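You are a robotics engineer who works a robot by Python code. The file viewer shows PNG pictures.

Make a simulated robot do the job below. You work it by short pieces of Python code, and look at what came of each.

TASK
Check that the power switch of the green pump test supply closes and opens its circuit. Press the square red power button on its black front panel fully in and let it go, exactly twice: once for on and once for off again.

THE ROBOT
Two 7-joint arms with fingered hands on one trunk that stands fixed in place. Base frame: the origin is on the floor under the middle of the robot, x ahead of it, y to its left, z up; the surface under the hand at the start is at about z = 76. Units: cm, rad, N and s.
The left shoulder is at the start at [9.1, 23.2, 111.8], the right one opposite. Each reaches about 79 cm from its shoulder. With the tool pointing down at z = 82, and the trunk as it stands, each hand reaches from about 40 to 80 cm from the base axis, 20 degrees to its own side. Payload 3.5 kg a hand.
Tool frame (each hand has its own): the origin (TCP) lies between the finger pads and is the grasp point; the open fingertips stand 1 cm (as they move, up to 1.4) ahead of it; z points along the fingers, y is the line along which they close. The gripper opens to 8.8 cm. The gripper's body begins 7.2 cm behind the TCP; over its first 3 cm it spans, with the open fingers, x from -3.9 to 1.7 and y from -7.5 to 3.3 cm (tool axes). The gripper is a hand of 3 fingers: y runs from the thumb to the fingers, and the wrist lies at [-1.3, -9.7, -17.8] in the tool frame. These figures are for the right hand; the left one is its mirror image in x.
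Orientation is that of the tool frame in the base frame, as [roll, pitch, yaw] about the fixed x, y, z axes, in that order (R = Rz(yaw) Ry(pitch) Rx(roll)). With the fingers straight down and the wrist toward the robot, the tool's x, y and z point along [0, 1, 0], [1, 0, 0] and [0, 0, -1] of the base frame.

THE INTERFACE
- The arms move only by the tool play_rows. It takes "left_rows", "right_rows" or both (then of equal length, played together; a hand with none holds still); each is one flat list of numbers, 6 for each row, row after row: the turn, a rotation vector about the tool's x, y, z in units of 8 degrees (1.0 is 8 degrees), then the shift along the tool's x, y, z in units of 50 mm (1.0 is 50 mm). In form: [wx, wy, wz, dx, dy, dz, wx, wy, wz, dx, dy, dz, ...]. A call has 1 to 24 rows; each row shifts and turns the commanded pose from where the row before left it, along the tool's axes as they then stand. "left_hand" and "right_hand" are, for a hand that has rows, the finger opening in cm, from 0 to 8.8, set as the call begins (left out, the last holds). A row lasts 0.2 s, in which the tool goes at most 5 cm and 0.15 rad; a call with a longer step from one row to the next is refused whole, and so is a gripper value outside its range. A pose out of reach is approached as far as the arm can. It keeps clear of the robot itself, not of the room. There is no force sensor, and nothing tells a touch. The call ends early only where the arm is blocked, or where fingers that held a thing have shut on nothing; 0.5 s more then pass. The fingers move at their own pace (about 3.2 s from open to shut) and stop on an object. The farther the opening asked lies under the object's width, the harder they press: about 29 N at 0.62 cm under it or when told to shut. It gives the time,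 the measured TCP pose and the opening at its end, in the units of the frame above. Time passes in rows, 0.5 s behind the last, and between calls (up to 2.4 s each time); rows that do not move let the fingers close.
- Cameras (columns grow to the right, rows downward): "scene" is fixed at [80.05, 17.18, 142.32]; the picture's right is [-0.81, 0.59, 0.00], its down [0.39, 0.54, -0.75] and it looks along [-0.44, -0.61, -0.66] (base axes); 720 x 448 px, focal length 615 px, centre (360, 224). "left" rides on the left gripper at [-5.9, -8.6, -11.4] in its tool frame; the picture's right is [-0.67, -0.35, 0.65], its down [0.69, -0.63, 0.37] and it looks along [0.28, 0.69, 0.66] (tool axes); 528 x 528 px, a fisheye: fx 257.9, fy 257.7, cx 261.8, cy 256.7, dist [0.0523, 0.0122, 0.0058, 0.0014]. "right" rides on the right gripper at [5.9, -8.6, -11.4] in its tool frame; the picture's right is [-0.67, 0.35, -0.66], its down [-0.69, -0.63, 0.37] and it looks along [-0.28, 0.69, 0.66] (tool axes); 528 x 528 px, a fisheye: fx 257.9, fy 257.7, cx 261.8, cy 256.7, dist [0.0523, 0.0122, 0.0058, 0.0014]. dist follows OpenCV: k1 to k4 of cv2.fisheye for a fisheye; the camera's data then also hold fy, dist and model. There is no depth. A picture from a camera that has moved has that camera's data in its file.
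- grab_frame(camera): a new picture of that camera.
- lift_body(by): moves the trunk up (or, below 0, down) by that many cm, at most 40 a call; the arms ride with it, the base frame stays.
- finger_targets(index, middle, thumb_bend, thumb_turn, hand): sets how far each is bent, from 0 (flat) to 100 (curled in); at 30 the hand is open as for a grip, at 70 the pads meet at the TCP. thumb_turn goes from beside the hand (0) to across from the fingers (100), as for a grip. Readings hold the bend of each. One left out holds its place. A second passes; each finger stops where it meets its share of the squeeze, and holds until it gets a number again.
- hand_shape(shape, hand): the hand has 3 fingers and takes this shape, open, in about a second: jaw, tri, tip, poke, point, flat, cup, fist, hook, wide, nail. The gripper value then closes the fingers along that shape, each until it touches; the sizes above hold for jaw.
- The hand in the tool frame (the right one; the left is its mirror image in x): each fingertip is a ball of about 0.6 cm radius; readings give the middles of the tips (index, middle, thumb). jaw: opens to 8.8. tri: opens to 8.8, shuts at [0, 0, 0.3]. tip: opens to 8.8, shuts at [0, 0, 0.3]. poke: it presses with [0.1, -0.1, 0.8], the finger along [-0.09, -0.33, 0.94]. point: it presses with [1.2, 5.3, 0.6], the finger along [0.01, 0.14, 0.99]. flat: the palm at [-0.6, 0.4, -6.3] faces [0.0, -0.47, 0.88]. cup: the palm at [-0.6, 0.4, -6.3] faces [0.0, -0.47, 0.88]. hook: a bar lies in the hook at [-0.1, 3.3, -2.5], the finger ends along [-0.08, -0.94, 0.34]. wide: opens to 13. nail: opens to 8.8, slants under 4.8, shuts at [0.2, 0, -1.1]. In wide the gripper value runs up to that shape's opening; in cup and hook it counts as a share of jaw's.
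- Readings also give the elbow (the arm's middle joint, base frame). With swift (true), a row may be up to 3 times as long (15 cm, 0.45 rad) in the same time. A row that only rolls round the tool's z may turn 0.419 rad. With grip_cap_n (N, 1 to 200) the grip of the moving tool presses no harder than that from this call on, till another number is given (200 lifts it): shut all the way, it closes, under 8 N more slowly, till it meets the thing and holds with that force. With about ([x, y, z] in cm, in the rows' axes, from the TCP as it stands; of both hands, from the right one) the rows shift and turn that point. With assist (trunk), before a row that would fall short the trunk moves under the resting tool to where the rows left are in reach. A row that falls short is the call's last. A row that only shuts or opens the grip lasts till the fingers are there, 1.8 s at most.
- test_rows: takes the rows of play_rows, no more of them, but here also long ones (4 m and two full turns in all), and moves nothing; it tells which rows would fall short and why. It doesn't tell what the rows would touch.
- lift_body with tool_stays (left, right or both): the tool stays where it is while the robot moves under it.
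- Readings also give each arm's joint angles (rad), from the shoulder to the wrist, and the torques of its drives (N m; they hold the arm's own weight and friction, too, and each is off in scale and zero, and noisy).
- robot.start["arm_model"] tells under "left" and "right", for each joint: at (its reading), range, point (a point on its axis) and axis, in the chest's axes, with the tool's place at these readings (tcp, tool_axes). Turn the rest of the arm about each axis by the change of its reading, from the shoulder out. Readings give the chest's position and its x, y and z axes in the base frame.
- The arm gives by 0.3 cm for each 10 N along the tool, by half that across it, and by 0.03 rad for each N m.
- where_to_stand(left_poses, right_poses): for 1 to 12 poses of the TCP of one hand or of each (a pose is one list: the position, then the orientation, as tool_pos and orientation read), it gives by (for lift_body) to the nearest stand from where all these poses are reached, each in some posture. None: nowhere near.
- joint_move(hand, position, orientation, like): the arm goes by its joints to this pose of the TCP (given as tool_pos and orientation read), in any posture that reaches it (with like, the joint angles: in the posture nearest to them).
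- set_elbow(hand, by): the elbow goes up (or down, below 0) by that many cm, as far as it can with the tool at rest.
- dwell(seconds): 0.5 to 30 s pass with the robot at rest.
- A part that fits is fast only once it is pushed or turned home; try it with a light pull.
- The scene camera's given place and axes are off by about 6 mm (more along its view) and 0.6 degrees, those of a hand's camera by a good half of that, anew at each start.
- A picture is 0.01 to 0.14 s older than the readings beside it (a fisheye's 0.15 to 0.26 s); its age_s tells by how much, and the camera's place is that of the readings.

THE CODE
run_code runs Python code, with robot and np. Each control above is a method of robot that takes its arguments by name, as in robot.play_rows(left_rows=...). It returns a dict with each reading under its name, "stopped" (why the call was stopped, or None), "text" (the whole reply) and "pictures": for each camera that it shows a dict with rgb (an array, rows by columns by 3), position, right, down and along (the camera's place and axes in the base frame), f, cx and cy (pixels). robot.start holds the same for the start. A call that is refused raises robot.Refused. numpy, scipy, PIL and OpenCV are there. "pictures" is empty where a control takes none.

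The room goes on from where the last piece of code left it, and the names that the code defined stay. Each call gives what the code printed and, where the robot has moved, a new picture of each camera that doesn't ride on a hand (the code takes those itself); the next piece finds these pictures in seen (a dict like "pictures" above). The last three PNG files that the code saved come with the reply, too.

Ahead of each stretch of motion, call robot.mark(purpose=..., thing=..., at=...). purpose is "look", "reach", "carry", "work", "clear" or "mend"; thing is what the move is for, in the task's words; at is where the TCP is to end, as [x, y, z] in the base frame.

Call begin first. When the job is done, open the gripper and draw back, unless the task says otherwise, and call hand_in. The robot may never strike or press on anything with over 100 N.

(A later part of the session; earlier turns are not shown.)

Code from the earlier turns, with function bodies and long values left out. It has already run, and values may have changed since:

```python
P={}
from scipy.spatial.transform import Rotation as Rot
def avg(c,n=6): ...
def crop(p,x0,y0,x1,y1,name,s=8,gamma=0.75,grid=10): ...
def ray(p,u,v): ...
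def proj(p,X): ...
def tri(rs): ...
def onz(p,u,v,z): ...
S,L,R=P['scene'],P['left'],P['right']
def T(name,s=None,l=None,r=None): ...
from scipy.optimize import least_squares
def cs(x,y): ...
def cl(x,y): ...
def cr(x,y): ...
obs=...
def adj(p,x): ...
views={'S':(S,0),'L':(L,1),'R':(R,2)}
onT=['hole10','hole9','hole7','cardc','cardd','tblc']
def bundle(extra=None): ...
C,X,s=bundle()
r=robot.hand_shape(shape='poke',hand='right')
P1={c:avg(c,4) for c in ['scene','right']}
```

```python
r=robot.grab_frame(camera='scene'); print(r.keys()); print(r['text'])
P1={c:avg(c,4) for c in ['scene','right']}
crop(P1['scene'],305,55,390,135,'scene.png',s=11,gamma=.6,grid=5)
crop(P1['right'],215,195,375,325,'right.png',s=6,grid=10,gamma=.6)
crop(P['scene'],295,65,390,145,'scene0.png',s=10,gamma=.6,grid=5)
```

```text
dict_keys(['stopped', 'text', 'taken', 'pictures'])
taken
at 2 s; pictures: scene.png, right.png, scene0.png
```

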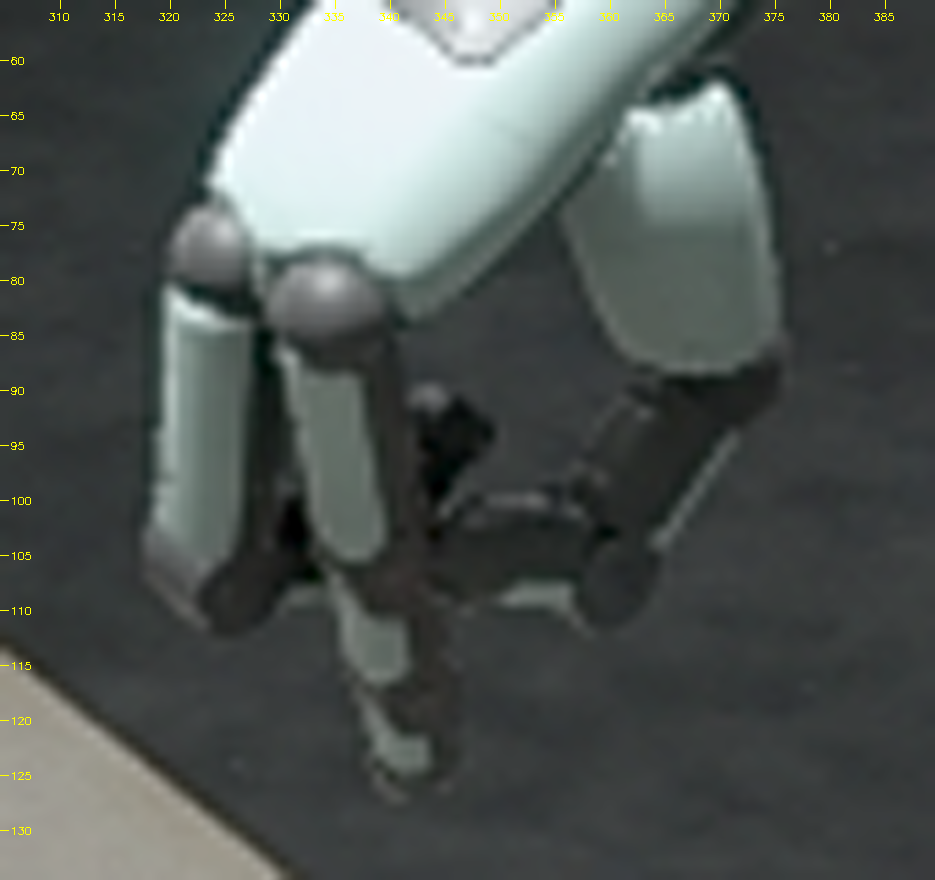

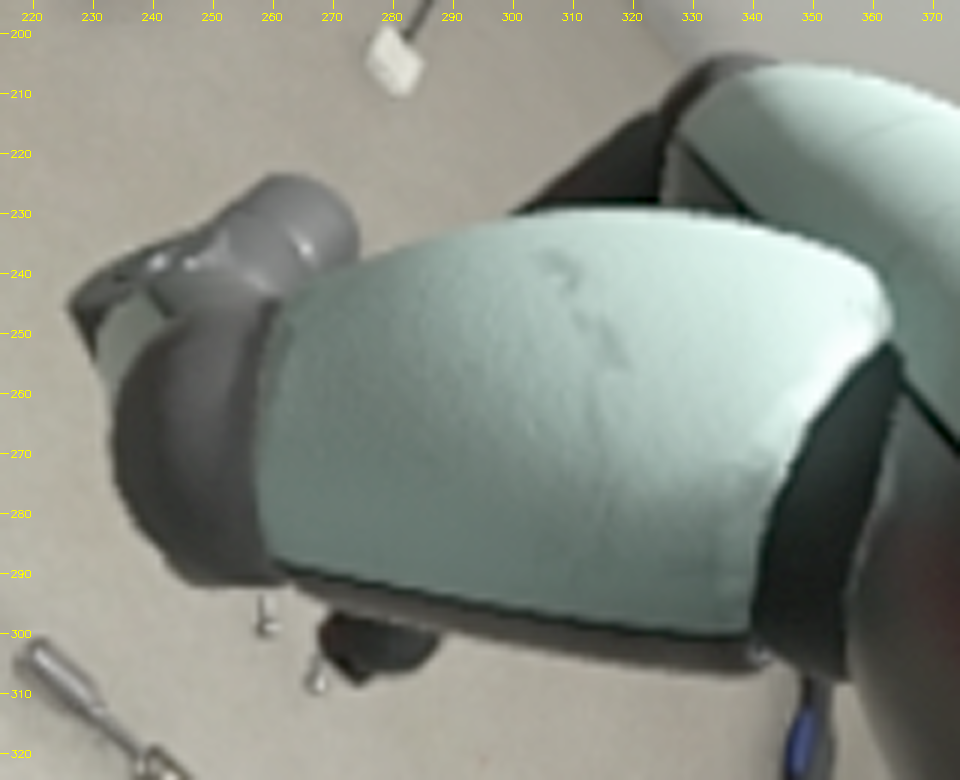

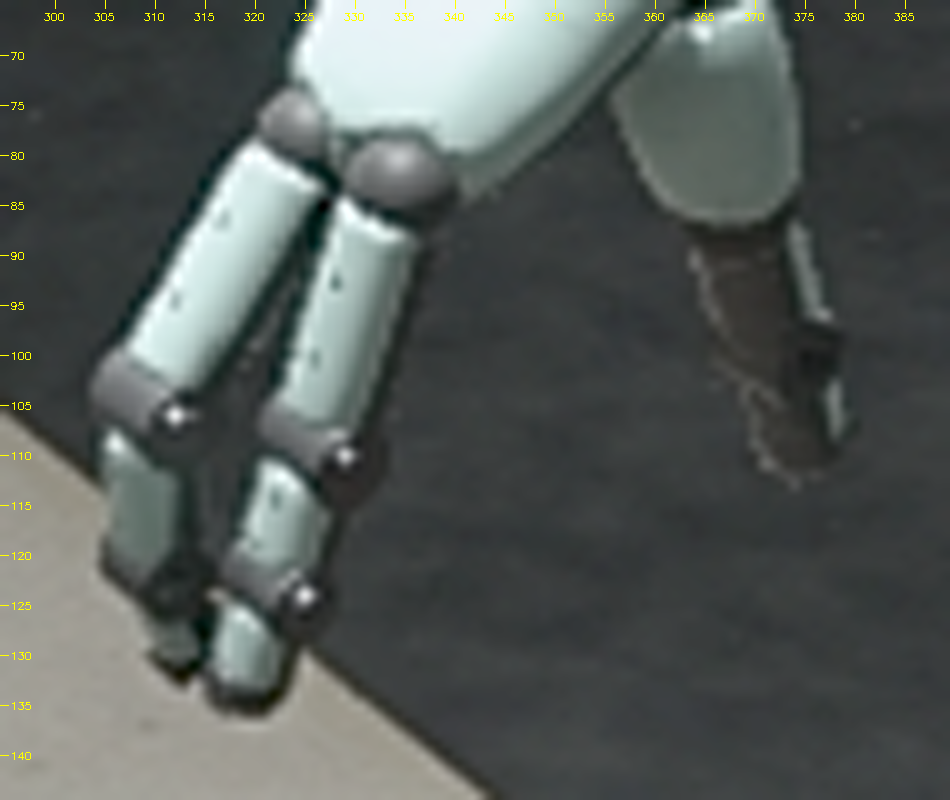

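```python
Sa,La,Ra=adj(S,C[0]),adj(L,C[1]),adj(R,C[2])
p0=np.array([36.78,-45.34,96.32]); R0=Rot.from_euler('xyz',[-3.14,-0.001,1.572]).as_matrix()
R1a=adj(P1['right'],C[2])
for t in ([0.12,0.7,0.38],[0.1,-0.1,0.8],[0.15,0.1,0.24],[-0.67,-0.25,-3.72],[0.95,0.18,-3.11]):
    w=p0+R0@t; print(t,proj(Sa,w),proj(R1a,w))
def ontx(p,uv,x):
    o,d=ray(p,*uv); o=R0.T@(o-p0); d=R0.T@d; return (o+d*(x-o[0])/d[0]).round(2)
print('iMCP',ontx(Sa,(334.5,82.5),1.1),'mMCP',ontx(Sa,(324,77.5),-1.3),'mPIP',ontx(Sa,(323.5,106.5),-1.1),'iPIP',ontx(Sa,(338,106),.5))
for n,a,b in (('tIP',(359,105.5),(240,250)),('tMCP',(369,87),(255,268)),('tTip',(343,105),(262,235)),('iTip',(342,123),(278,297)),('iMCP',(334.5,82.5),(338,219))):
    w,e=tri([ray(Sa,*a),ray(R1a,*b)]); print(n,(R0.T@(w-p0)).round(2),e)
print('flange',ontx(Sa,(372,24),-1),'cam',ontx(Sa,(434,30),6.2))
def T(name,s=None,l=None,r=None):
    rs=[ray(p,*q) for p,q in ((Sa,s),(La,l),(Ra,r)) if q is not None]
    X,e=tri(rs); print(name,X.round(2),e); return X
T('wire0',s=(298,340.5),l=(522,195.5),r=(150,144))
T('wire1',s=(283,345.5),l=(510,183),r=(158,139.8))
T('wire2',s=(275,354),l=(497,182.5),r=(167,139.5))
T('tab',s=(288,329.5),r=(163,159))
T('tab2',s=(290,346),l=(511,191),r=(160,149))
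# leads: match curves of scene and right picture
def curve(pa,A,pb,B):
    B=np.array(B,float); Bd=np.concatenate([np.linspace(B[i],B[i+1],30) for i in range(len(B)-1)]); out=[]
    for a in A:
        c=[tri([ray(pa,*a),ray(pb,*b)]) for b in Bd]; X_,e=min(c,key=lambda t:t[1][0]); out.append(X_); print(a,X_.round(1),e)
    return out
red=curve(Sa,[(312,357),(330,356),(360,356),(390,355),(425,353)],Ra,[(146,114),(130,119.5),(115,124),(95,126.5),(70,124.5),(40,121),(10,119),(0,120)])
```

```text
[0.12, 0.7, 0.38] [343.376 121.115] [250.852 296.492]
[0.1, -0.1, 0.8] [347.941 121.829] [241.813 307.994]
[0.15, 0.1, 0.24] [346.944 119.029] [248.218 302.872]
[-0.67, -0.25, -3.72] [345.213  91.053] [306.548 298.855]
[0.95, 0.18, -3.11] [349.488 100.665] [279.589 275.408]
iMCP [ 1.1   2.66 -6.73] mMCP [-1.3   2.74 -6.45] mPIP [-1.1   3.14 -2.25] iPIP [ 0.5   1.8  -2.62]
tIP [ 3.1  -0.15 -3.02] [0.3, 0.3]
tMCP [ 2.78 -2.09 -4.98] [0.36, 0.36]
tTip [ 2.39  1.82 -3.21] [0.55, 0.55]
iTip [-0.5   1.15  0.02] [0.88, 0.88]
iMCP [ 1.03  2.54 -6.5 ] [0.15, 0.15]
flange [ -1.    -5.02 -12.04] cam [  6.2   -9.62 -12.57]
wire0 [ 57.26 -26.82  80.1 ] [0.27, 0.05, 0.32]
wire1 [ 59.26 -27.02  80.41] [0.31, 0.34, 0.63]
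wire2 [ 60.96 -26.97  79.81] [0.25, 0.3, 0.14]
tab [ 57.32 -29.65  79.58] [0.06, 0.06]
tab2 [ 58.79 -27.45  79.18] [0.4, 0.44, 0.29]
(312, 357) [ 58.  -22.6  82. ] [0.01, 0.01]
(330, 356) [ 55.9 -22.   81.2] [0.02, 0.02]
(360, 356) [ 52.5 -20.5  80.2] [0.02, 0.02]
(390, 355) [ 49.3 -18.5  80. ] [0.02, 0.02]
(425, 353) [ 45.7 -16.1  80.2] [0.0, 0.0]
at 2 s; pictures: none, as the robot has not moved
```

```python
r=robot.dwell(seconds=0.5)
for k in r:
    if k.startswith('right') or k=='clock': print(k,r[k])
P1={c:avg(c,4) for c in ['scene','right']}
crop(P1['scene'],305,55,390,135,'scene.png',s=11,gamma=.6,grid=5)
crop(P1['right'],205,195,375,365,'right.png',s=5,grid=10,gamma=.6)
```

```text
clock 2.1
right_tool_pos [36.79, -45.34, 96.32]
right_orientation [-3.14, 0.001, 1.572]
right_opening 0.01
right_shape poke
right_bend [71.0, 93.0, 100.0, 100.0]
right_fingertips [[0.14, 0.04, 0.21], [-0.69, -0.3, -3.92], [0.39, -0.29, -3.37]]
right_joint angles [-0.654, 1.379, 0.993, 2.229, 1.792, -1.335, 0.764]
right_joint torques [1.1, 6.06, 4.26, -0.06, -0.29, 0.29, 0.08]
right_elbow [-0.67, -53.42, 109.45]
at 2 s; pictures: scene, scene.png, right.png
```

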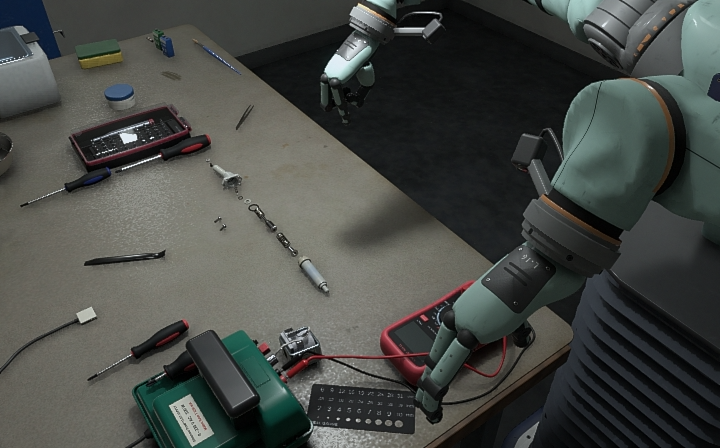

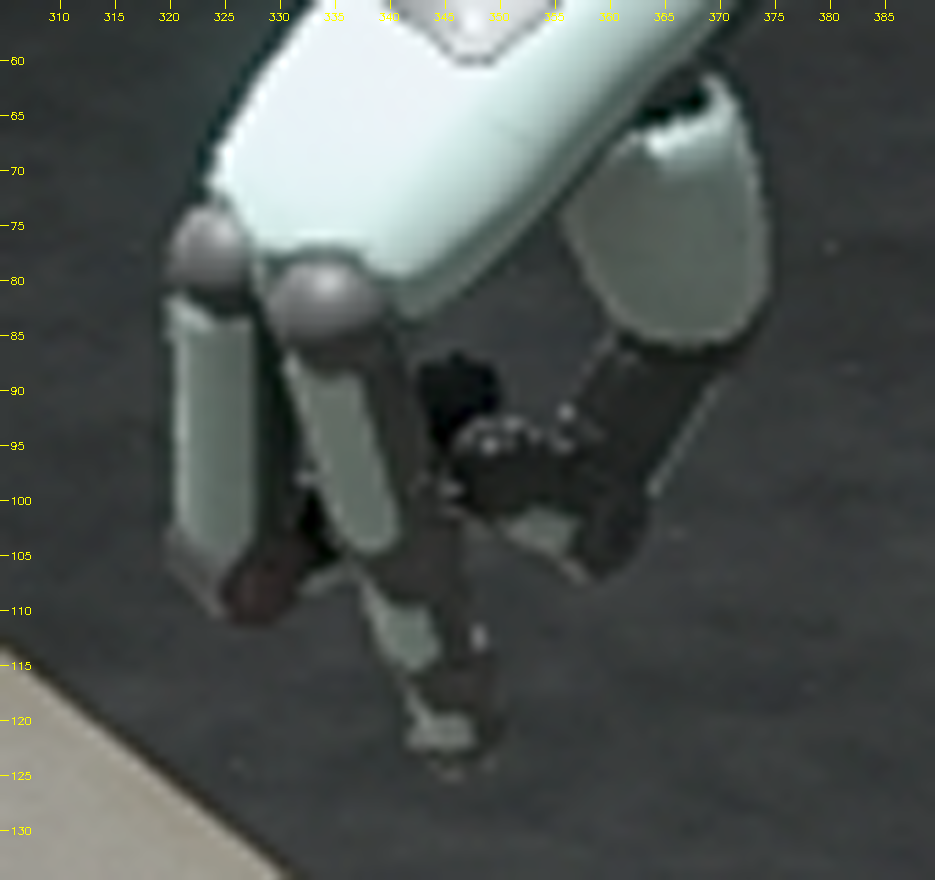

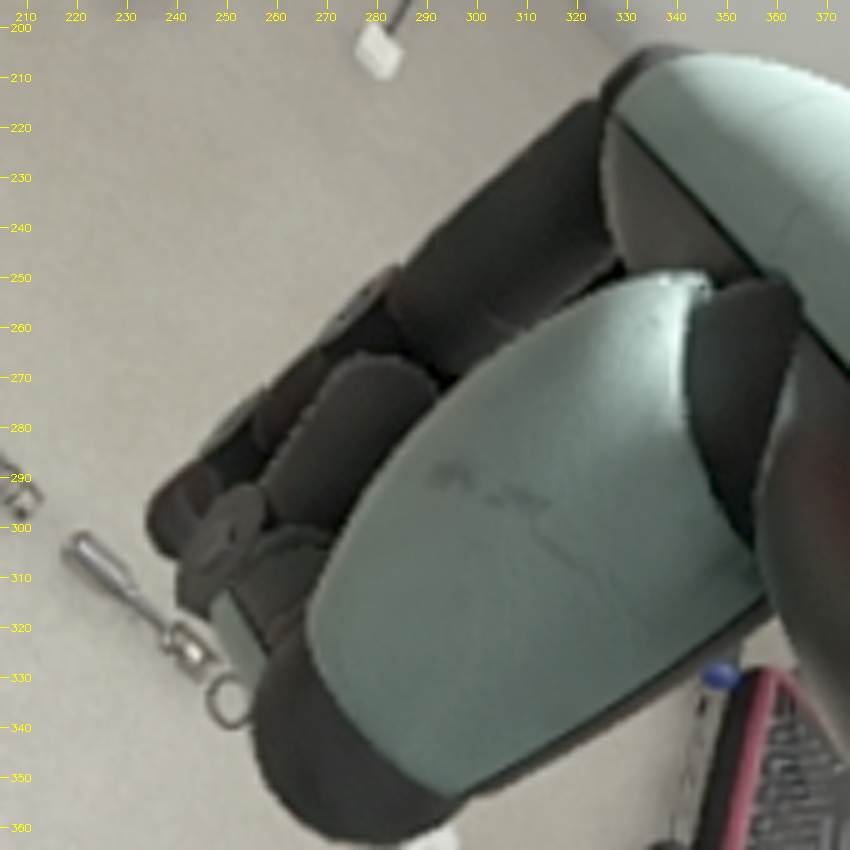

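```python
st=r
R1a=adj(P1['right'],C[2])
for t in r['right_fingertips']:
    w=p0+R0@t; print(t,proj(Sa,w),proj(R1a,w))
for n,a,b in (('tIP',(358,101.5),(257,309)),('tMCP',(366,83),(279,339)),('tTip',(350,97),(282,278)),('iTip',(346,120.5),(243,299)),('iPIP',(340.5,105),(283,263))):
    w,e=tri([ray(Sa,*a),ray(R1a,*b)]); print(n,(R0.T@(w-p0)).round(2),e)
TIP=np.array([0.14,0.04,0.21]); FD=np.array([-0.09,-0.33,0.94])
def cap(a,b,r0,r1=None,n=5): 
    r1=r0 if r1 is None else r1
    return [(*(np.array(a)*(1-t)+np.array(b)*t),r0*(1-t)+r1*t) for t in np.linspace(0,1,n)]
parts={'idx':cap((.25,.45,-.8),(.6,1.4,-2.8),.7,.85)+cap((.6,1.4,-2.8),(1.1,2.6,-6.6),.9),
'mid':cap((-1.4,2.7,-6.4),(-1.2,2.6,-2.0),.95)+cap((-1.2,2.6,-2),(-.8,.2,-2.4),.95,.8),
'thumb':cap((.4,-.3,-3.4),(.5,-2.2,-3.0),.8,1.0)+cap((.5,-2.2,-3),(.3,-3.4,-5.8),1.0,1.2)+cap((.3,-3.3,-5.8),(.5,-2.6,-9),1.4,1.7),
'palm':cap((-.2,1.6,-7.4),(-.6,-3,-11.5),2.3,2.6),
'wrist':cap((-1,-5.5,-13.5),(-1.3,-9.7,-17.8),4.4,4.6),
'cam':cap((6.2,-9.4,-12.3),(6.3,-10,-13),2.6)}
B=np.array([61.18,-28.1,80.78]); AX=np.array([np.cos(.26),0,-np.sin(.26)])
def dseg(p,a,b):
    a=np.array(a,float);b=np.array(b,float);t=np.clip((p-a)@(b-a)/((b-a)@(b-a)),0,1);return np.linalg.norm(p-a-t[:,None]*(b-a),axis=1)
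def dbox(p,lo,hi):
    q=np.maximum(np.array(lo)-p,p-np.array(hi)); return np.linalg.norm(np.maximum(q,0),axis=1)+np.minimum(q.max(1),0)
def obst(p):
    return {'table':p[:,2]-76,'coil':dbox(p,(54.3,-30.2,70),(59.3,-25.3,79.8)),
    'wire':np.minimum(dseg(p,(57.2,-26.8,80.2),(59.2,-27,80.5)),dseg(p,(59.2,-27,80.5),(61,-27,79.8)))-.1,
    'knob':dseg(p,(61.6,-25.87,80.8),(62.3,-25.87,80.6))-.65,
    'plugs':np.minimum(dseg(p,(58,-22.6,82),(62,-22.6,81)),dseg(p,(58,-24,82),(62,-24,81)))-.45,
    'lead':np.minimum(dseg(p,(58,-23.3,82),(52.5,-21,80.2)),dseg(p,(52.5,-21,80.2),(45,-16,80.2)))-.8,
    'case':np.maximum((np.array([62.25,0,80.5])-p)@AX,dbox(p,(61,-34,70),(76,-16,83.3))),
    'handle':dbox(p,(66,-30,70),(71,-19,87)),
    'meter':dbox(p,(30,-25,70),(49.5,-12,80.5)),
    'parts':dseg(p,(48.2,-34.5,76.7),(46,-60,76.7))-1}
def clear(Rm,tip):
    pos=tip-Rm@TIP; out=[]
    for n,s in parts.items():
        s=np.array(s); w=pos+s[:,:3]@Rm.T
        for k,d in obst(w).items(): out.append((round(float((d-s[:,3]).min()),2),n,k))
    return sorted(out)
def ori(yaw,a,roll):
    yaw,a,roll=np.radians([yaw,a,roll])
    M=np.array([[0,1,0],[np.sin(a),0,np.cos(a)],[np.cos(a),0,-np.sin(a)]]).T
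    return Rot.from_euler('z',yaw).as_matrix()@M@Rot.from_euler('z',roll).as_matrix()
res=[]
for roll in range(-180,180,20):
    best=[]
    for yaw in range(-20,51,10):
        for a in range(15,66,5):
            M=ori(yaw,a,roll); ang=np.degrees(np.arccos((M@FD)@AX/np.linalg.norm(FD)))
            if ang>38: continue
            c=sorted(clear(M,B-0.6*AX)+clear(M,B))
            best.append((c[0][0],yaw,a,round(ang),c[0][1:],round(np.degrees(Rot.from_matrix(R0.T@M).magnitude()))))
    best.sort(reverse=True); print(roll,best[:2])
```

```text
[0.14, 0.04, 0.21] [347.246 118.684] [248.204 303.674]
[-0.69, -0.3, -3.92] [345.403  89.599] [309.626 298.888]
[0.39, -0.29, -3.37] [349.896  96.316] [287.762 287.915]
tIP [ 0.69 -1.54 -2.2 ] [0.09, 0.09]
tMCP [ 0.21 -3.33 -4.19] [0.19, 0.19]
tTip [ 0.85 -0.07 -3.45] [0.11, 0.11]
iTip [0.36 0.29 0.42] [0.13, 0.13]
iPIP [ 0.78  1.52 -2.75] [0.07, 0.07]
-180 [(0.55, 20, 60, 35, ('mid', 'wire'), 161), (0.46, -10, 65, 31, ('mid', 'wire'), 170)]
-160 [(0.57, 0, 65, 30, ('mid', 'plugs'), 160), (0.57, 0, 60, 25, ('mid', 'plugs'), 161)]
-140 [(0.73, 20, 60, 27, ('thumb', 'case'), 161), (0.64, 20, 55, 23, ('mid', 'wire'), 161)]
-120 [(0.9, 30, 50, 23, ('idx', 'wire'), 152), (0.86, 30, 55, 26, ('thumb', 'case'), 151)]
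-100 [(0.95, 40, 45, 25, ('thumb', 'case'), 143), (0.95, 30, 60, 33, ('idx', 'wire'), 132)]
-80 [(1.02, 40, 55, 35, ('idx', 'wire'), 123), (1.0, 40, 50, 31, ('idx', 'wire'), 124)]
-60 [(1.12, 50, 45, 36, ('idx', 'wire'), 116), (1.1, 50, 40, 34, ('idx', 'wire'), 117)]
-40 [(0.57, 20, 40, 34, ('thumb', 'coil'), 77), (0.55, 10, 40, 36, ('thumb', 'coil'), 70)]
-20 [(-0.0, 20, 35, 35, ('thumb', 'coil'), 67), (-0.0, 10, 35, 36, ('thumb', 'coil'), 62)]
0 [(-0.35, 20, 30, 36, ('thumb', 'coil'), 63), (-1.34, 20, 25, 31, ('cam', 'table'), 68)]
20 [(-2.06, 10, 30, 36, ('cam', 'meter'), 61), (-2.72, 30, 20, 38, ('wrist', 'table'), 71)]
40 [(-0.86, -10, 35, 38, ('wrist', 'meter'), 73), (-1.3, -20, 35, 38, ('wrist', 'lead'), 80)]
60 [(0.36, 0, 35, 37, ('thumb', 'plugs'), 80), (-0.37, -10, 35, 34, ('thumb', 'plugs'), 87)]
80 [(0.53, 10, 30, 36, ('mid', 'coil'), 90), (0.45, 0, 40, 38, ('thumb', 'plugs'), 92)]
100 [(0.59, -10, 50, 37, ('mid', 'coil'), 115), (0.59, -20, 50, 34, ('mid', 'coil'), 124)]
120 [(0.72, -20, 60, 37, ('mid', 'coil'), 141), (0.44, -10, 55, 35, ('mid', 'coil'), 133)]
140 [(0.53, 0, 60, 37, ('mid', 'coil'), 141), (0.53, -10, 60, 33, ('mid', 'coil'), 151)]
160 [(0.51, 10, 60, 35, ('mid', 'coil'), 151), (0.46, 0, 65, 35, ('thumb', 'case'), 161)]
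at 2 s; pictures: none, as the robot has not moved
```

```python
parts['thumb']=cap((.4,-.3,-3.4),(.6,-1.9,-2.5),.8,1.0)+cap((.6,-1.9,-2.5),(.2,-3.4,-4.5),1.0,1.2)+cap((.2,-3.3,-4.8),(.5,-2.6,-9),1.3,1.7)
def pose(r,h='right'): return np.array(r[h+'_tool_pos'],float),Rot.from_euler('xyz',r[h+'_orientation']).as_matrix()
def rows_from(ps):
    out=[]
    for (pa,Ra_),(pb,Rb) in zip(ps[:-1],ps[1:]):
        out+=list(Rot.from_matrix(Ra_.T@Rb).as_rotvec()/np.radians(8))+list(Ra_.T@(pb-pa)/5)
    return [float(x) for x in out]
def path(pa,Ra_,pb,Rb,n,via=None,ease=0.5):
    w=Rot.from_matrix(Ra_.T@Rb).as_rotvec(); ps=[]
    for u in np.linspace(0,1,n+1):
        t=(1-ease)*u+ease*(3*u*u-2*u**3)
        p=pa+(pb-pa)*t if via is None else (1-t)**2*pa+2*t*(1-t)*via+t*t*pb
        ps.append((p,Ra_@Rot.from_rotvec(w*t).as_matrix()))
    return ps
p0,R0=pose(st)
for yaw,a,roll in [(20,40,-50),(25,40,-60),(30,40,-60),(30,45,-60),(35,40,-60),(35,42,-70),(40,40,-60),(30,45,-75),(20,45,-75),(30,50,-90)]:
    M=ori(yaw,a,roll); ang=np.degrees(np.arccos((M@FD)@AX/np.linalg.norm(FD)))
    c=sorted(clear(M,B-0.6*AX)+clear(M,B)+clear(M,B-2*AX)+clear(M,B-3.5*AX))
    seen_=[];cc=[]
    for x in c:
        if x[1:] not in seen_: seen_.append(x[1:]);cc.append(x)
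    pre=B-3.5*AX-M@TIP
    rows=rows_from(path(p0,R0,pre,M,20)+[(B-M@TIP,M)])
    print((yaw,a,roll),round(ang),(M.T@AX).round(2),cc[:5]); print('   ',robot.test_rows(right_rows=rows)['text'])
```

```text
(20, 40, -50) 31 [-0.51 -0.    0.86] [(0.48, 'cam', 'parts'), (0.5, 'thumb', 'coil'), (0.88, 'idx', 'wire'), (1.17, 'idx', 'knob'), (1.3, 'idx', 'coil')]
    every row is in reach
right fingertips at the last pose, as now bent (base frame): [[61.1, -27.8, 80.9], [58.6, -29.7, 84.0], [58.2, -28.9, 83.0]]
(25, 40, -60) 27 [-0.52 -0.17  0.84] [(0.74, 'thumb', 'coil'), (0.86, 'idx', 'wire'), (1.02, 'cam', 'parts'), (1.23, 'idx', 'coil'), (1.23, 'idx', 'knob')]
    every row is in reach
right fingertips at the last pose, as now bent (base frame): [[61.1, -27.8, 80.9], [58.8, -29.8, 84.1], [58.3, -29.3, 83.0]]
(30, 40, -60) 27 [-0.54 -0.25  0.81] [(0.79, 'thumb', 'coil'), (0.9, 'idx', 'wire'), (1.23, 'idx', 'coil'), (1.29, 'idx', 'knob'), (1.32, 'cam', 'parts')]
    every row is in reach
right fingertips at the last pose, as now bent (base frame): [[61.1, -27.8, 80.9], [59.0, -29.9, 84.1], [58.4, -29.5, 83.0]]
(30, 45, -60) 32 [-0.6  -0.21  0.77] [(0.94, 'idx', 'wire'), (1.02, 'thumb', 'coil'), (1.26, 'idx', 'knob'), (1.3, 'idx', 'coil'), (1.34, 'idx', 'case')]
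    every row is in reach
right fingertips at the last pose, as now bent (base frame): [[61.1, -27.8, 80.9], [59.2, -29.8, 84.3], [58.6, -29.4, 83.3]]
(35, 40, -60) 28 [-0.55 -0.32  0.77] [(0.87, 'thumb', 'coil'), (0.95, 'idx', 'wire'), (1.23, 'idx', 'coil'), (1.35, 'idx', 'knob'), (1.38, 'idx', 'case')]
    every row is in reach
right fingertips at the last pose, as now bent (base frame): [[61.1, -27.8, 80.9], [59.2, -30.1, 84.1], [58.6, -29.7, 83.0]]
(35, 42, -70) 27 [-0.51 -0.41  0.76] [(0.92, 'idx', 'wire'), (1.19, 'idx', 'coil'), (1.23, 'thumb', 'coil'), (1.36, 'idx', 'knob'), (1.4, 'idx', 'case')]
    every row is in reach
right fingertips at the last pose, as now bent (base frame): [[61.1, -27.8, 80.9], [59.3, -29.9, 84.2], [58.7, -29.7, 83.1]]
(40, 40, -60) 30 [-0.55 -0.4   0.73] [(0.98, 'thumb', 'coil'), (1.0, 'idx', 'wire'), (1.23, 'idx', 'coil'), (1.37, 'idx', 'case'), (1.41, 'idx', 'knob')]
    every row is in reach
right fingertips at the last pose, as now bent (base frame): [[61.1, -27.8, 80.9], [59.4, -30.3, 84.1], [58.7, -29.9, 83.0]]
(30, 45, -75) 27 [-0.52 -0.36  0.77] [(0.88, 'idx', 'wire'), (1.21, 'idx', 'coil'), (1.29, 'idx', 'knob'), (1.39, 'idx', 'case'), (1.39, 'thumb', 'coil')]
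    every row is in reach
right fingertips at the last pose, as now bent (base frame): [[61.1, -27.9, 80.9], [59.3, -29.6, 84.4], [58.7, -29.5, 83.2]]
(20, 45, -75) 27 [-0.53 -0.2   0.82] [(0.79, 'idx', 'wire'), (1.16, 'idx', 'knob'), (1.21, 'idx', 'coil'), (1.27, 'thumb', 'coil'), (1.38, 'idx', 'case')]
    every row is in reach
right fingertips at the last pose, as now bent (base frame): [[61.1, -27.9, 80.9], [59.0, -29.3, 84.4], [58.4, -29.0, 83.3]]
(30, 50, -90) 27 [-0.48 -0.48  0.73] [(0.88, 'idx', 'wire'), (1.19, 'idx', 'coil'), (1.27, 'mid', 'plugs'), (1.31, 'idx', 'knob'), (1.38, 'thumb', 'case')]
    every row is in reach
right fingertips at the last pose, as now bent (base frame): [[61.0, -27.9, 80.9], [59.5, -29.2, 84.7], [58.9, -29.4, 83.5]]
at 2 s; pictures: scene
```

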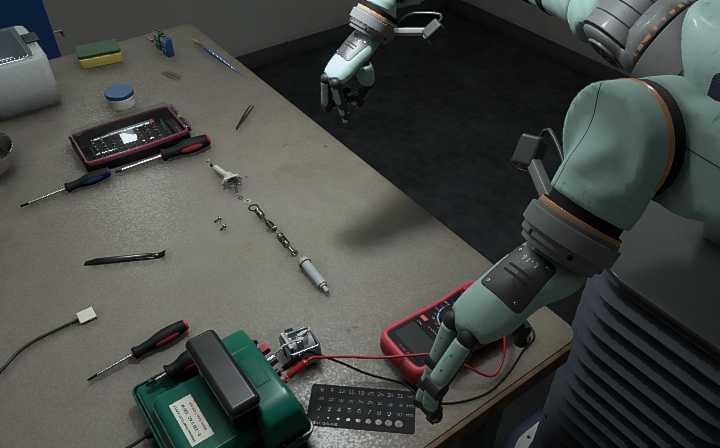

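```python
M=ori(25,45,-72)
pre=B-3.8*AX+np.array([0,0,0.7])-M@TIP
ps=path(p0,R0,pre,M,20,via=np.array([50,-31,90.]),ease=0.8)
print([clear(Rm,p+Rm@TIP)[0] for p,Rm in ps[10:]])
rows=rows_from(ps); a=np.array(rows).reshape(-1,6); print(np.linalg.norm(a[:,:3],axis=1).max()*np.radians(8),np.linalg.norm(a[:,3:],axis=1).max()*5)
t=robot.test_rows(right_rows=rows)['text']; print(t)
if 'every row is in reach' in t and min(clear(Rm,p+Rm@TIP)[0][0] for p,Rm in ps)>1.3:
    robot.mark(purpose="reach",thing="square red power button",at=[float(x) for x in pre])
    r=robot.play_rows(right_rows=rows); print(r['text']); print(pre,Rot.from_matrix(M).as_euler('xyz'))
    cmd=(pre,M)
    P2={c:avg(c,4) for c in ['scene','left','right']}
    crop(P2['scene'],230,270,380,400,'scene.png',s=7)
    crop(P2['left'],430,110,528,235,'left.png')
    crop(P2['right'],0,0,528,528,'right.png',s=2,grid=40)
```

```text
[(11.98, 'idx', 'coil'), (10.29, 'idx', 'coil'), (8.76, 'idx', 'coil'), (7.42, 'idx', 'coil'), (6.29, 'idx', 'coil'), (5.34, 'idx', 'coil'), (4.56, 'idx', 'coil'), (3.88, 'idx', 'coil'), (3.26, 'idx', 'wire'), (2.75, 'idx', 'wire'), (2.46, 'idx', 'wire')]
0.12727487670906873 2.2304188349220824
every row is in reach
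right fingertips at the last pose, as now bent (base frame): [[57.4, -27.8, 82.5], [55.4, -29.5, 86.0], [54.9, -29.2, 84.9]]
clock: 7.1
left_tool_pos: [55.95, -0.71, 103.34]
left_orientation: [-3.138, -0.001, 1.57]
left_opening: 8.78
left_shape: jaw
left_bend: [30.0, 30.0, 30.0, 97.0]
left_fingertips: [[-0.46, 4.89, 0.18], [0.95, 5.05, 0.27], [0.09, -5.03, 0.12]]
left_joint angles: [2.039, 0.709, -1.424, 1.649, 1.782, -1.674, 1.939]
left_joint torques: [13.13, 4.73, 5.94, -2.05, -0.41, -0.08, 0.07]
left_elbow: [37.13, 28.08, 122.14]
right_tool_pos: [57.42, -28.09, 82.96]
right_orientation: [2.839, 0.734, -3.136]
right_opening: 0.01
right_shape: poke
right_bend: [71.0, 93.0, 100.0, 100.0]
right_fingertips: [[0.15, 0.07, 0.28], [-0.69, -0.3, -3.92], [0.39, -0.29, -3.37]]
right_joint angles: [0.546, 0.941, -0.216, 1.485, 2.276, -1.215, -1.655]
right_joint torques: [9.45, 7.78, 4.04, 2.64, 0.48, 0.31, 0.08]
right_elbow: [20.34, -46.29, 93.52]
right joints allow a turn about the tool's z of: [1.047, -5.236]
trunk travel left (down, up): [-18.1, 27.3]
chest position: [3.4, -0.15, 110.06]
chest axes: [[0.9798, 0.0003, -0.2], [0.0, 1.0, 0.0013], [0.2, -0.0013, 0.9798]]
[ 57.485 -28.2    82.691] [ 2.842  0.738 -3.136]
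at 7 s; pictures: scene, scene.png, left.png, right.png
```

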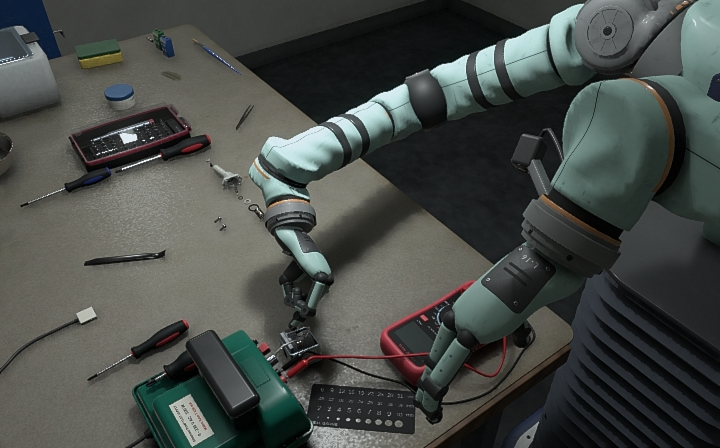

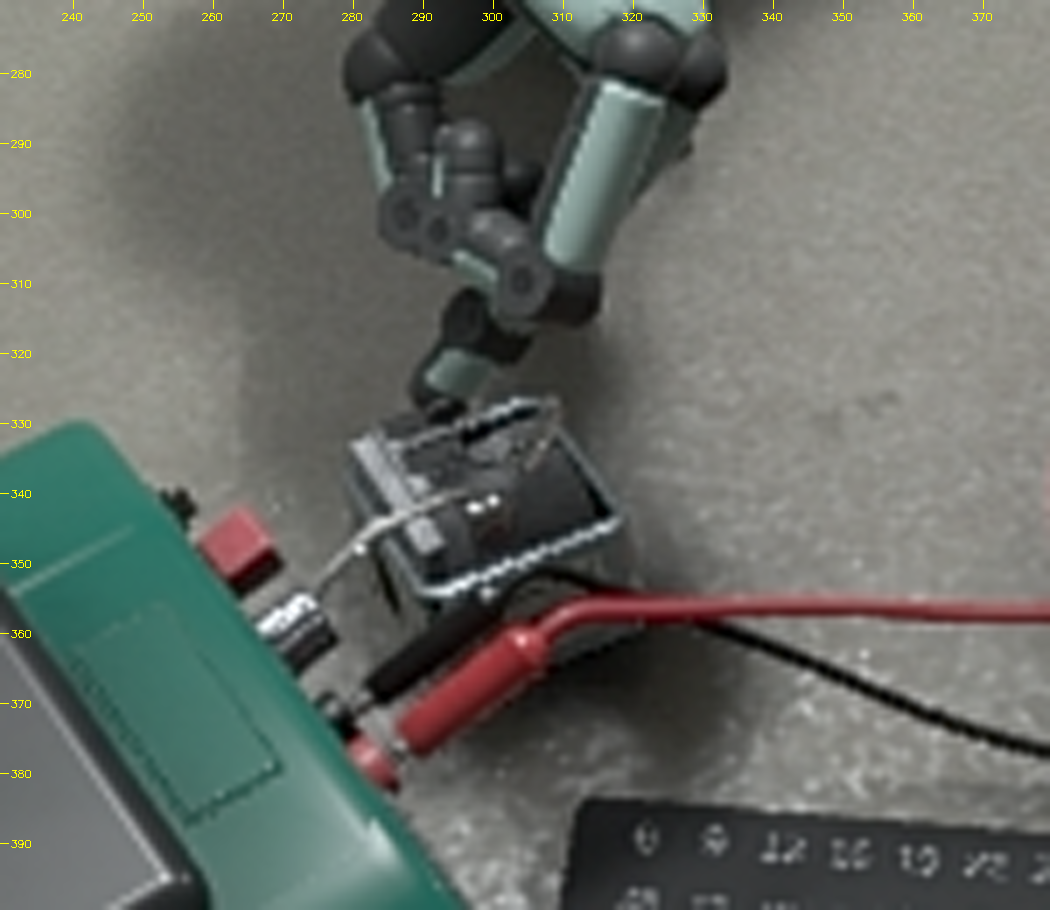

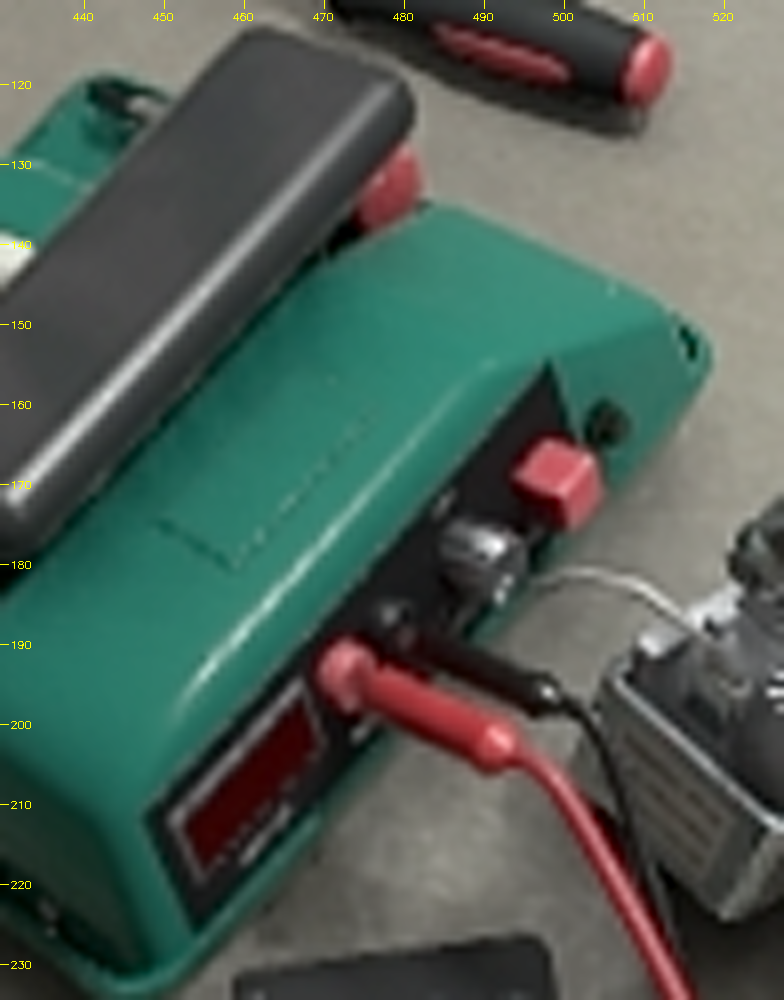

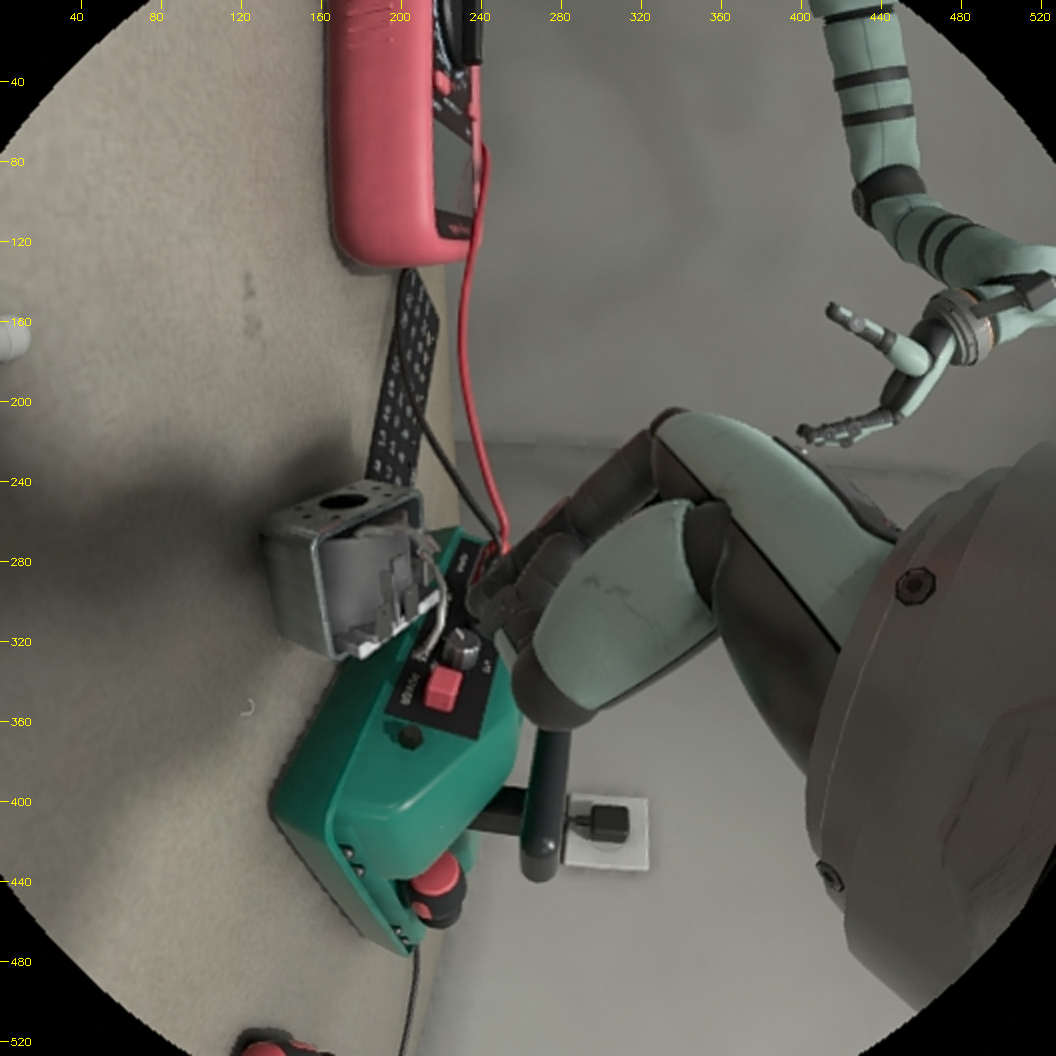

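```python
st2=r
p2,R2=pose(r); tip2=p2+R2@r['right_fingertips'][0]; print(tip2)
for c,i in (('scene',0),('left',1),('right',2)):
    q=adj(P2[c],C[i]); print(c,'tip',proj(q,tip2),'B',proj(q,B))
q=adj(P2['right'],C[2])
for n in X: print(n,proj(q,X[n]).round(1))
crop(P2['scene'],275,305,315,345,'scene.png',s=20,grid=5,gamma=.6)
crop(P2['right'],185,280,265,380,'right.png',s=11,grid=5,gamma=.6)
crop(P2['right'],120,225,280,350,'right2.png',s=7,grid=10,gamma=.6)
```

```text
[ 57.473 -27.939  82.677]
scene tip [292.587 323.145] B [267.36  345.882]
left tip [527.395 176.84 ] B [502.55  171.161]
right tip [248.211 302.088] B [222.82  341.974]
hole10 [214.6 171.1]
hole9 [212.9 180.8]
hole7 [209.4 201.2]
cardc [180.8 262.4]
cardd [219.5 162. ]
conn [129.8 663.7]
sdtip [180.3 536.2]
tblc [241.6 382.9]
sock1 [324.2 434.9]
sock2 [281.9 432.6]
sock3 [285.6 396.8]
mmbtn [222.1  43.8]
mmdisp [204.3  75.5]
tube [ 12.  173.7]
plug [251.2 274.7]
fuse [207.5 368.4]
knob [231.9 321.5]
coilA [214.1 299.7]
coilB [207.7 250.2]
coilC [161.1 268.9]
coilD [178.9 328.8]
hatch [266.2 317.2]
bFTR [227.5 349.6]
bFTL [231.4 337.8]
bFBL [218.6 334.5]
bFBR [213.6 346. ]
bBTR [226.  357.6]
bBTL [229.5 345.9]
pTR [238.1 370.6]
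pTL [261.  279.7]
pBL [230.7 270.8]
at 7 s; pictures: scene.png, right.png, right2.png
```

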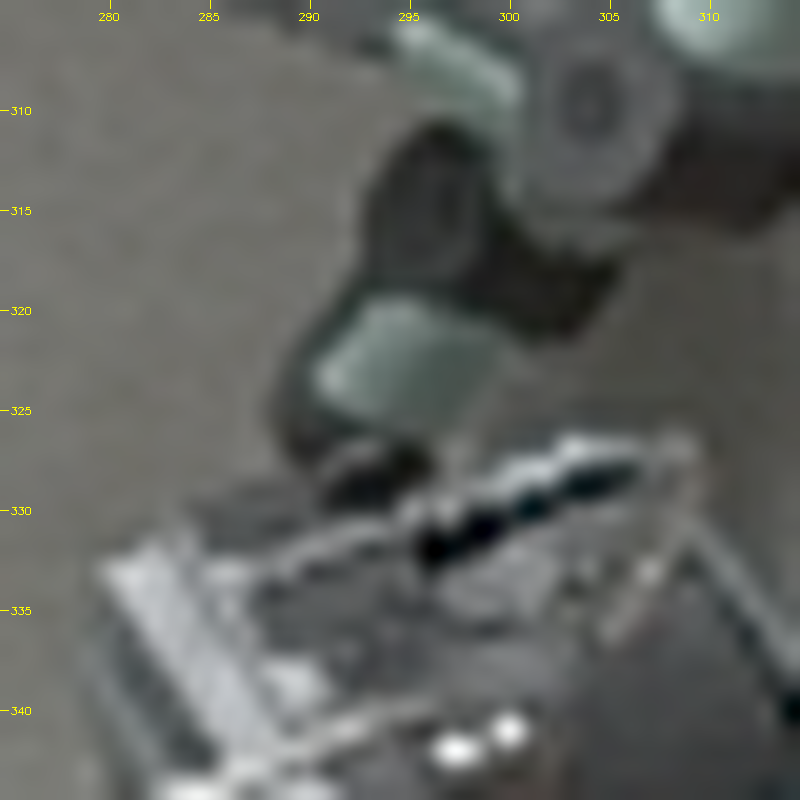

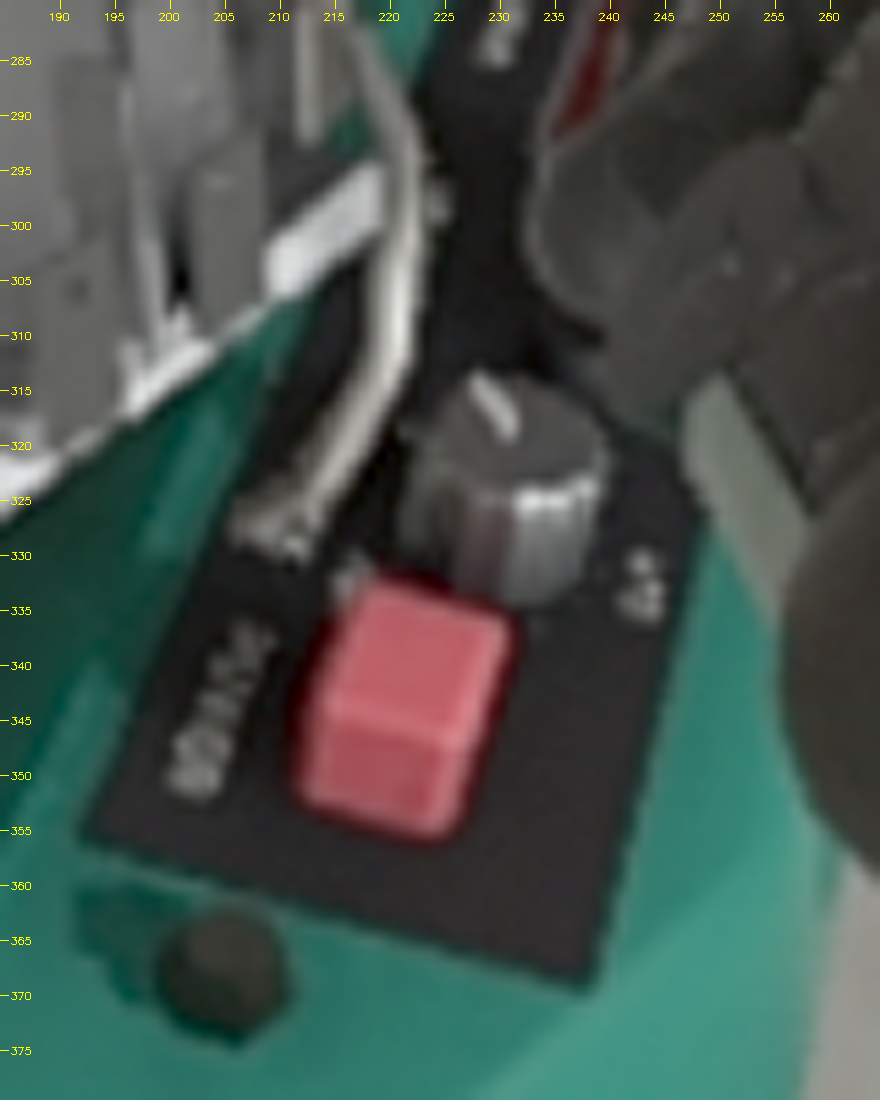

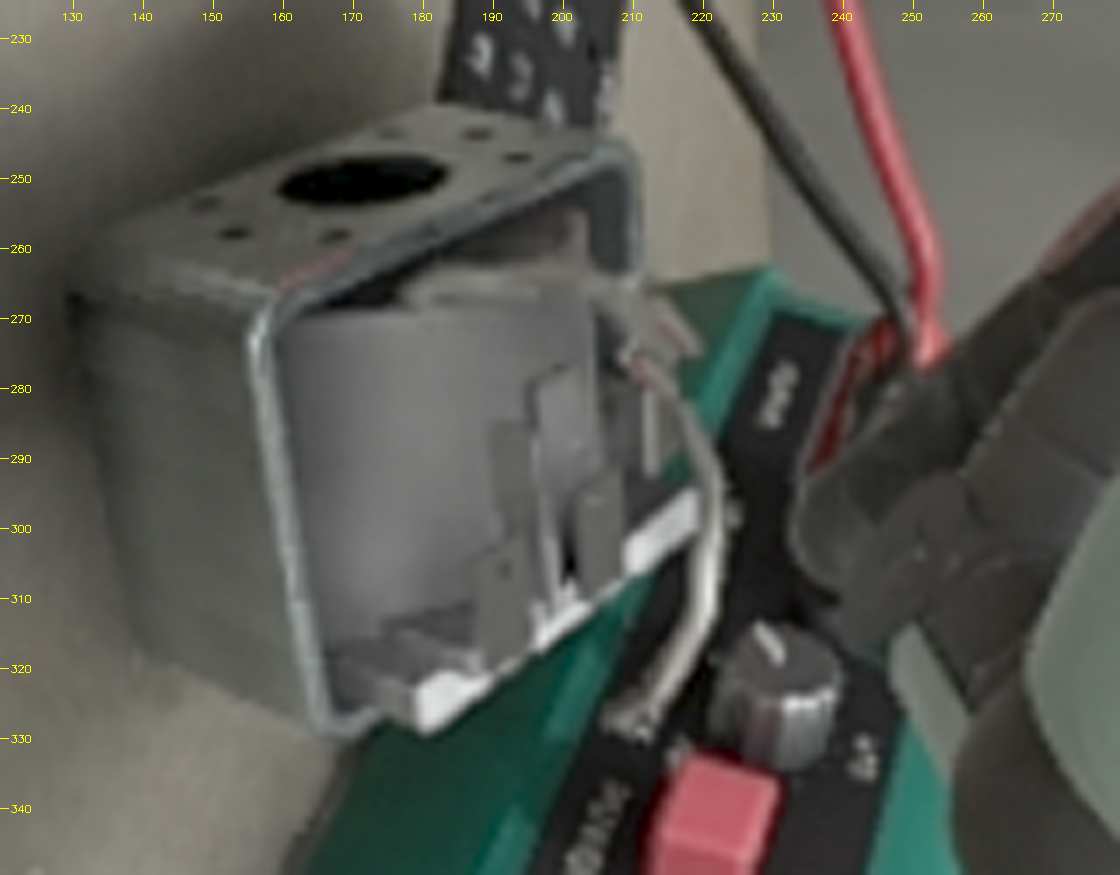

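```python
views.update({'R2':(P2['right'],2),'L2':(P2['left'],1),'S2':(P2['scene'],0)})
for n,uv in dict(bFBL=(218.3,331.8),bFTL=(231.3,335.8),bFTR=(226.9,347.5),bFBR=(213.6,343.7),bBTR=(225.3,356.3),pTR=(238.3,370),fuse=(205.5,366.8),knob=(231.5,319.5),pBL=(230.3,269),sock1=(324.5,435),sock2=(282.5,432.5)).items(): obs[n]['R2']=uv
obs['tip']=dict(S2=(293.3,324),L2=(525.5,179),R2=(243,299.5))
def extra(cams):
    return list((proj(cams['S2'],tip2)-obs['tip']['S2'])/1.2)+list((proj(cams['R2'],tip2)-obs['tip']['R2'])/2)+list((proj(cams['L2'],tip2)-obs['tip']['L2'])/1.5)
C,X,s=bundle(extra); print(C,s.cost)
for n in X:
    if n[0] in 'bpkt' or n.startswith('coil'): print(n,X[n].round(2))
Bn=np.mean([X[k] for k in('bFTR','bFTL','bFBL','bFBR')],0); print('B',Bn,'tip seen',X['tip'],'read',tip2)
ax=(X['bBTR']+X['bBTL']-X['bFTR']-X['bFTL'])/2; print(ax,np.linalg.norm(ax))
n=np.cross(X['pTR']-X['pTL'],X['pBL']-X['pTL']); print(n/np.linalg.norm(n))
crop(P2['left'],488,155,528,200,'left.png',s=20,grid=5,gamma=.6)
```

```text
[[-0.022 -0.485  0.102  0.005  0.003 -0.   ]
 [ 0.009  0.127  0.311 -0.001 -0.002  0.002]
 [ 0.277  0.176 -0.057  0.001  0.001 -0.   ]] 57.60166847869879
tblc [98.34 -8.   76.09]
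tube [ 48.05 -34.72  76.87]
plug [ 58.98 -22.75  82.  ]
knob [ 61.2  -25.99  81.03]
coilA [ 59.05 -26.2   79.91]
coilB [ 55.39 -25.59  79.68]
coilC [ 54.47 -29.6   78.47]
coilD [ 58.25 -30.14  78.99]
bFTR [ 61.21 -28.73  81.35]
bFTL [ 61.19 -27.64  81.4 ]
bFBL [ 60.91 -27.68  80.49]
bFBR [ 60.93 -28.78  80.46]
bBTR [ 62.18 -28.74  81.14]
bBTL [ 62.17 -27.62  81.14]
pTR [ 62.61 -29.43  82.18]
pTL [ 62.59 -18.16  82.14]
pBL [ 61.75 -18.13  78.98]
tip [ 57.45 -27.98  82.5 ]
B [ 61.061 -28.208  80.927] tip seen [ 57.454 -27.979  82.504] read [ 57.473 -27.939  82.677]
[ 0.971  0.007 -0.236] 0.9995929244343744
[ 0.967  0.001 -0.255]
at 7 s; pictures: left.png
```

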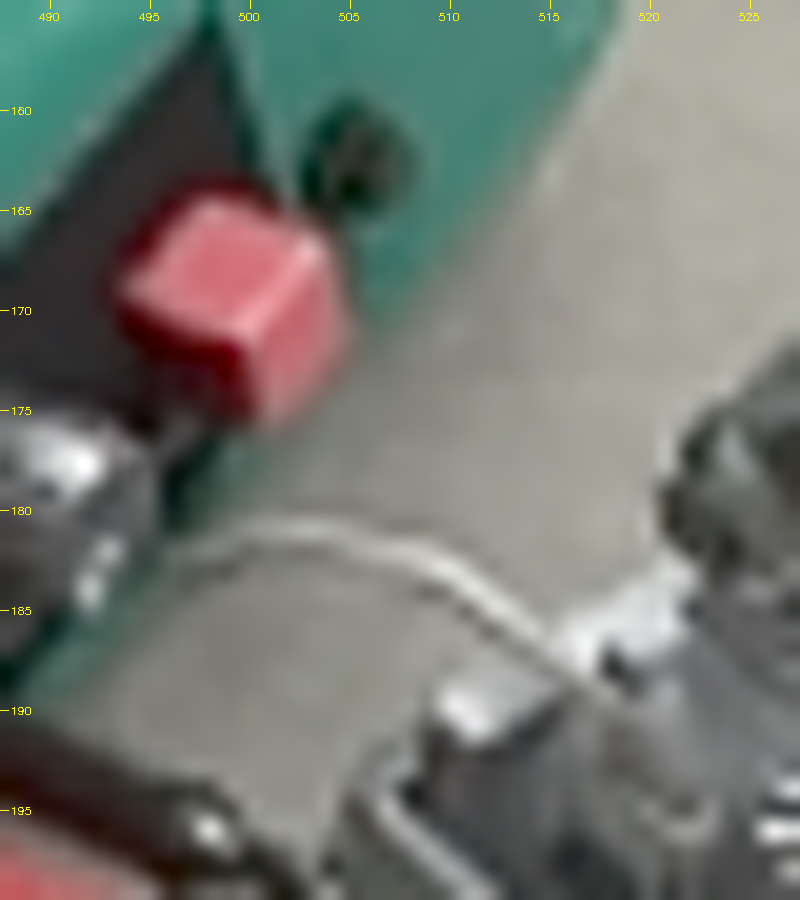

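```python
B=Bn.copy()
def shift_rows(d,n,ease=.7):
    u=np.linspace(0,1,n+1); t=(1-ease)*u+ease*(3*u*u-2*u**3); out=[]
    for k in np.diff(t): out+=[0.,0.,0.]+[float(x) for x in M.T@(np.array(d)*k)/5]
    return out
def look(r,tag):
    p,Rm=pose(r); tip=p+Rm@r['right_fingertips'][0]
    UP=np.array([np.sin(.26),0,np.cos(.26)])
    print(r['stopped'],r['clock'],'pos',p,r['right_orientation'],'ft',r['right_fingertips'][0],'tip',tip,'rel(ax,y,up)',np.array([(tip-B)@AX,(tip-B)[1],(tip-B)@UP]),'\n tq',r['right_joint torques'])
    Q={c:avg(c,4) for c in ['scene','left','right']}
    crop(Q['scene'],240,310,305,375,'scene.png',s=12,grid=5,gamma=.65)
    crop(Q['left'],440,140,528,235,'left.png',s=9,gamma=.65)
    crop(Q['right'],190,245,300,355,'right.png',s=8,grid=10,gamma=.6)
    hist[tag]=(r,Q); return Q
hist={}
d=B-1.15*AX-X['tip']+np.array([0,0,0.15]); print(d)
robot.mark(purpose="reach",thing="square red power button",at=[float(x) for x in p2+d])
r=robot.play_rows(right_rows=shift_rows(d,6)); print('expected',p2+d,'or',pre+d)
Q=look(r,'near')
```

```text
[ 2.496 -0.228 -1.131]
expected [ 59.916 -28.318  81.829] or [ 59.981 -28.429  81.56 ]
None 8.8 pos [ 59.88 -28.24  81.73] [2.839, 0.735, -3.138] ft [0.15, 0.07, 0.28] tip [ 59.933 -28.09   81.447] rel(ax,y,up) [-1.224  0.118  0.212] 
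 tq [10.26, 7.93, 3.91, 3.1, 0.35, 0.43, 0.1]
at 9 s; pictures: scene, scene.png, left.png, right.png
```

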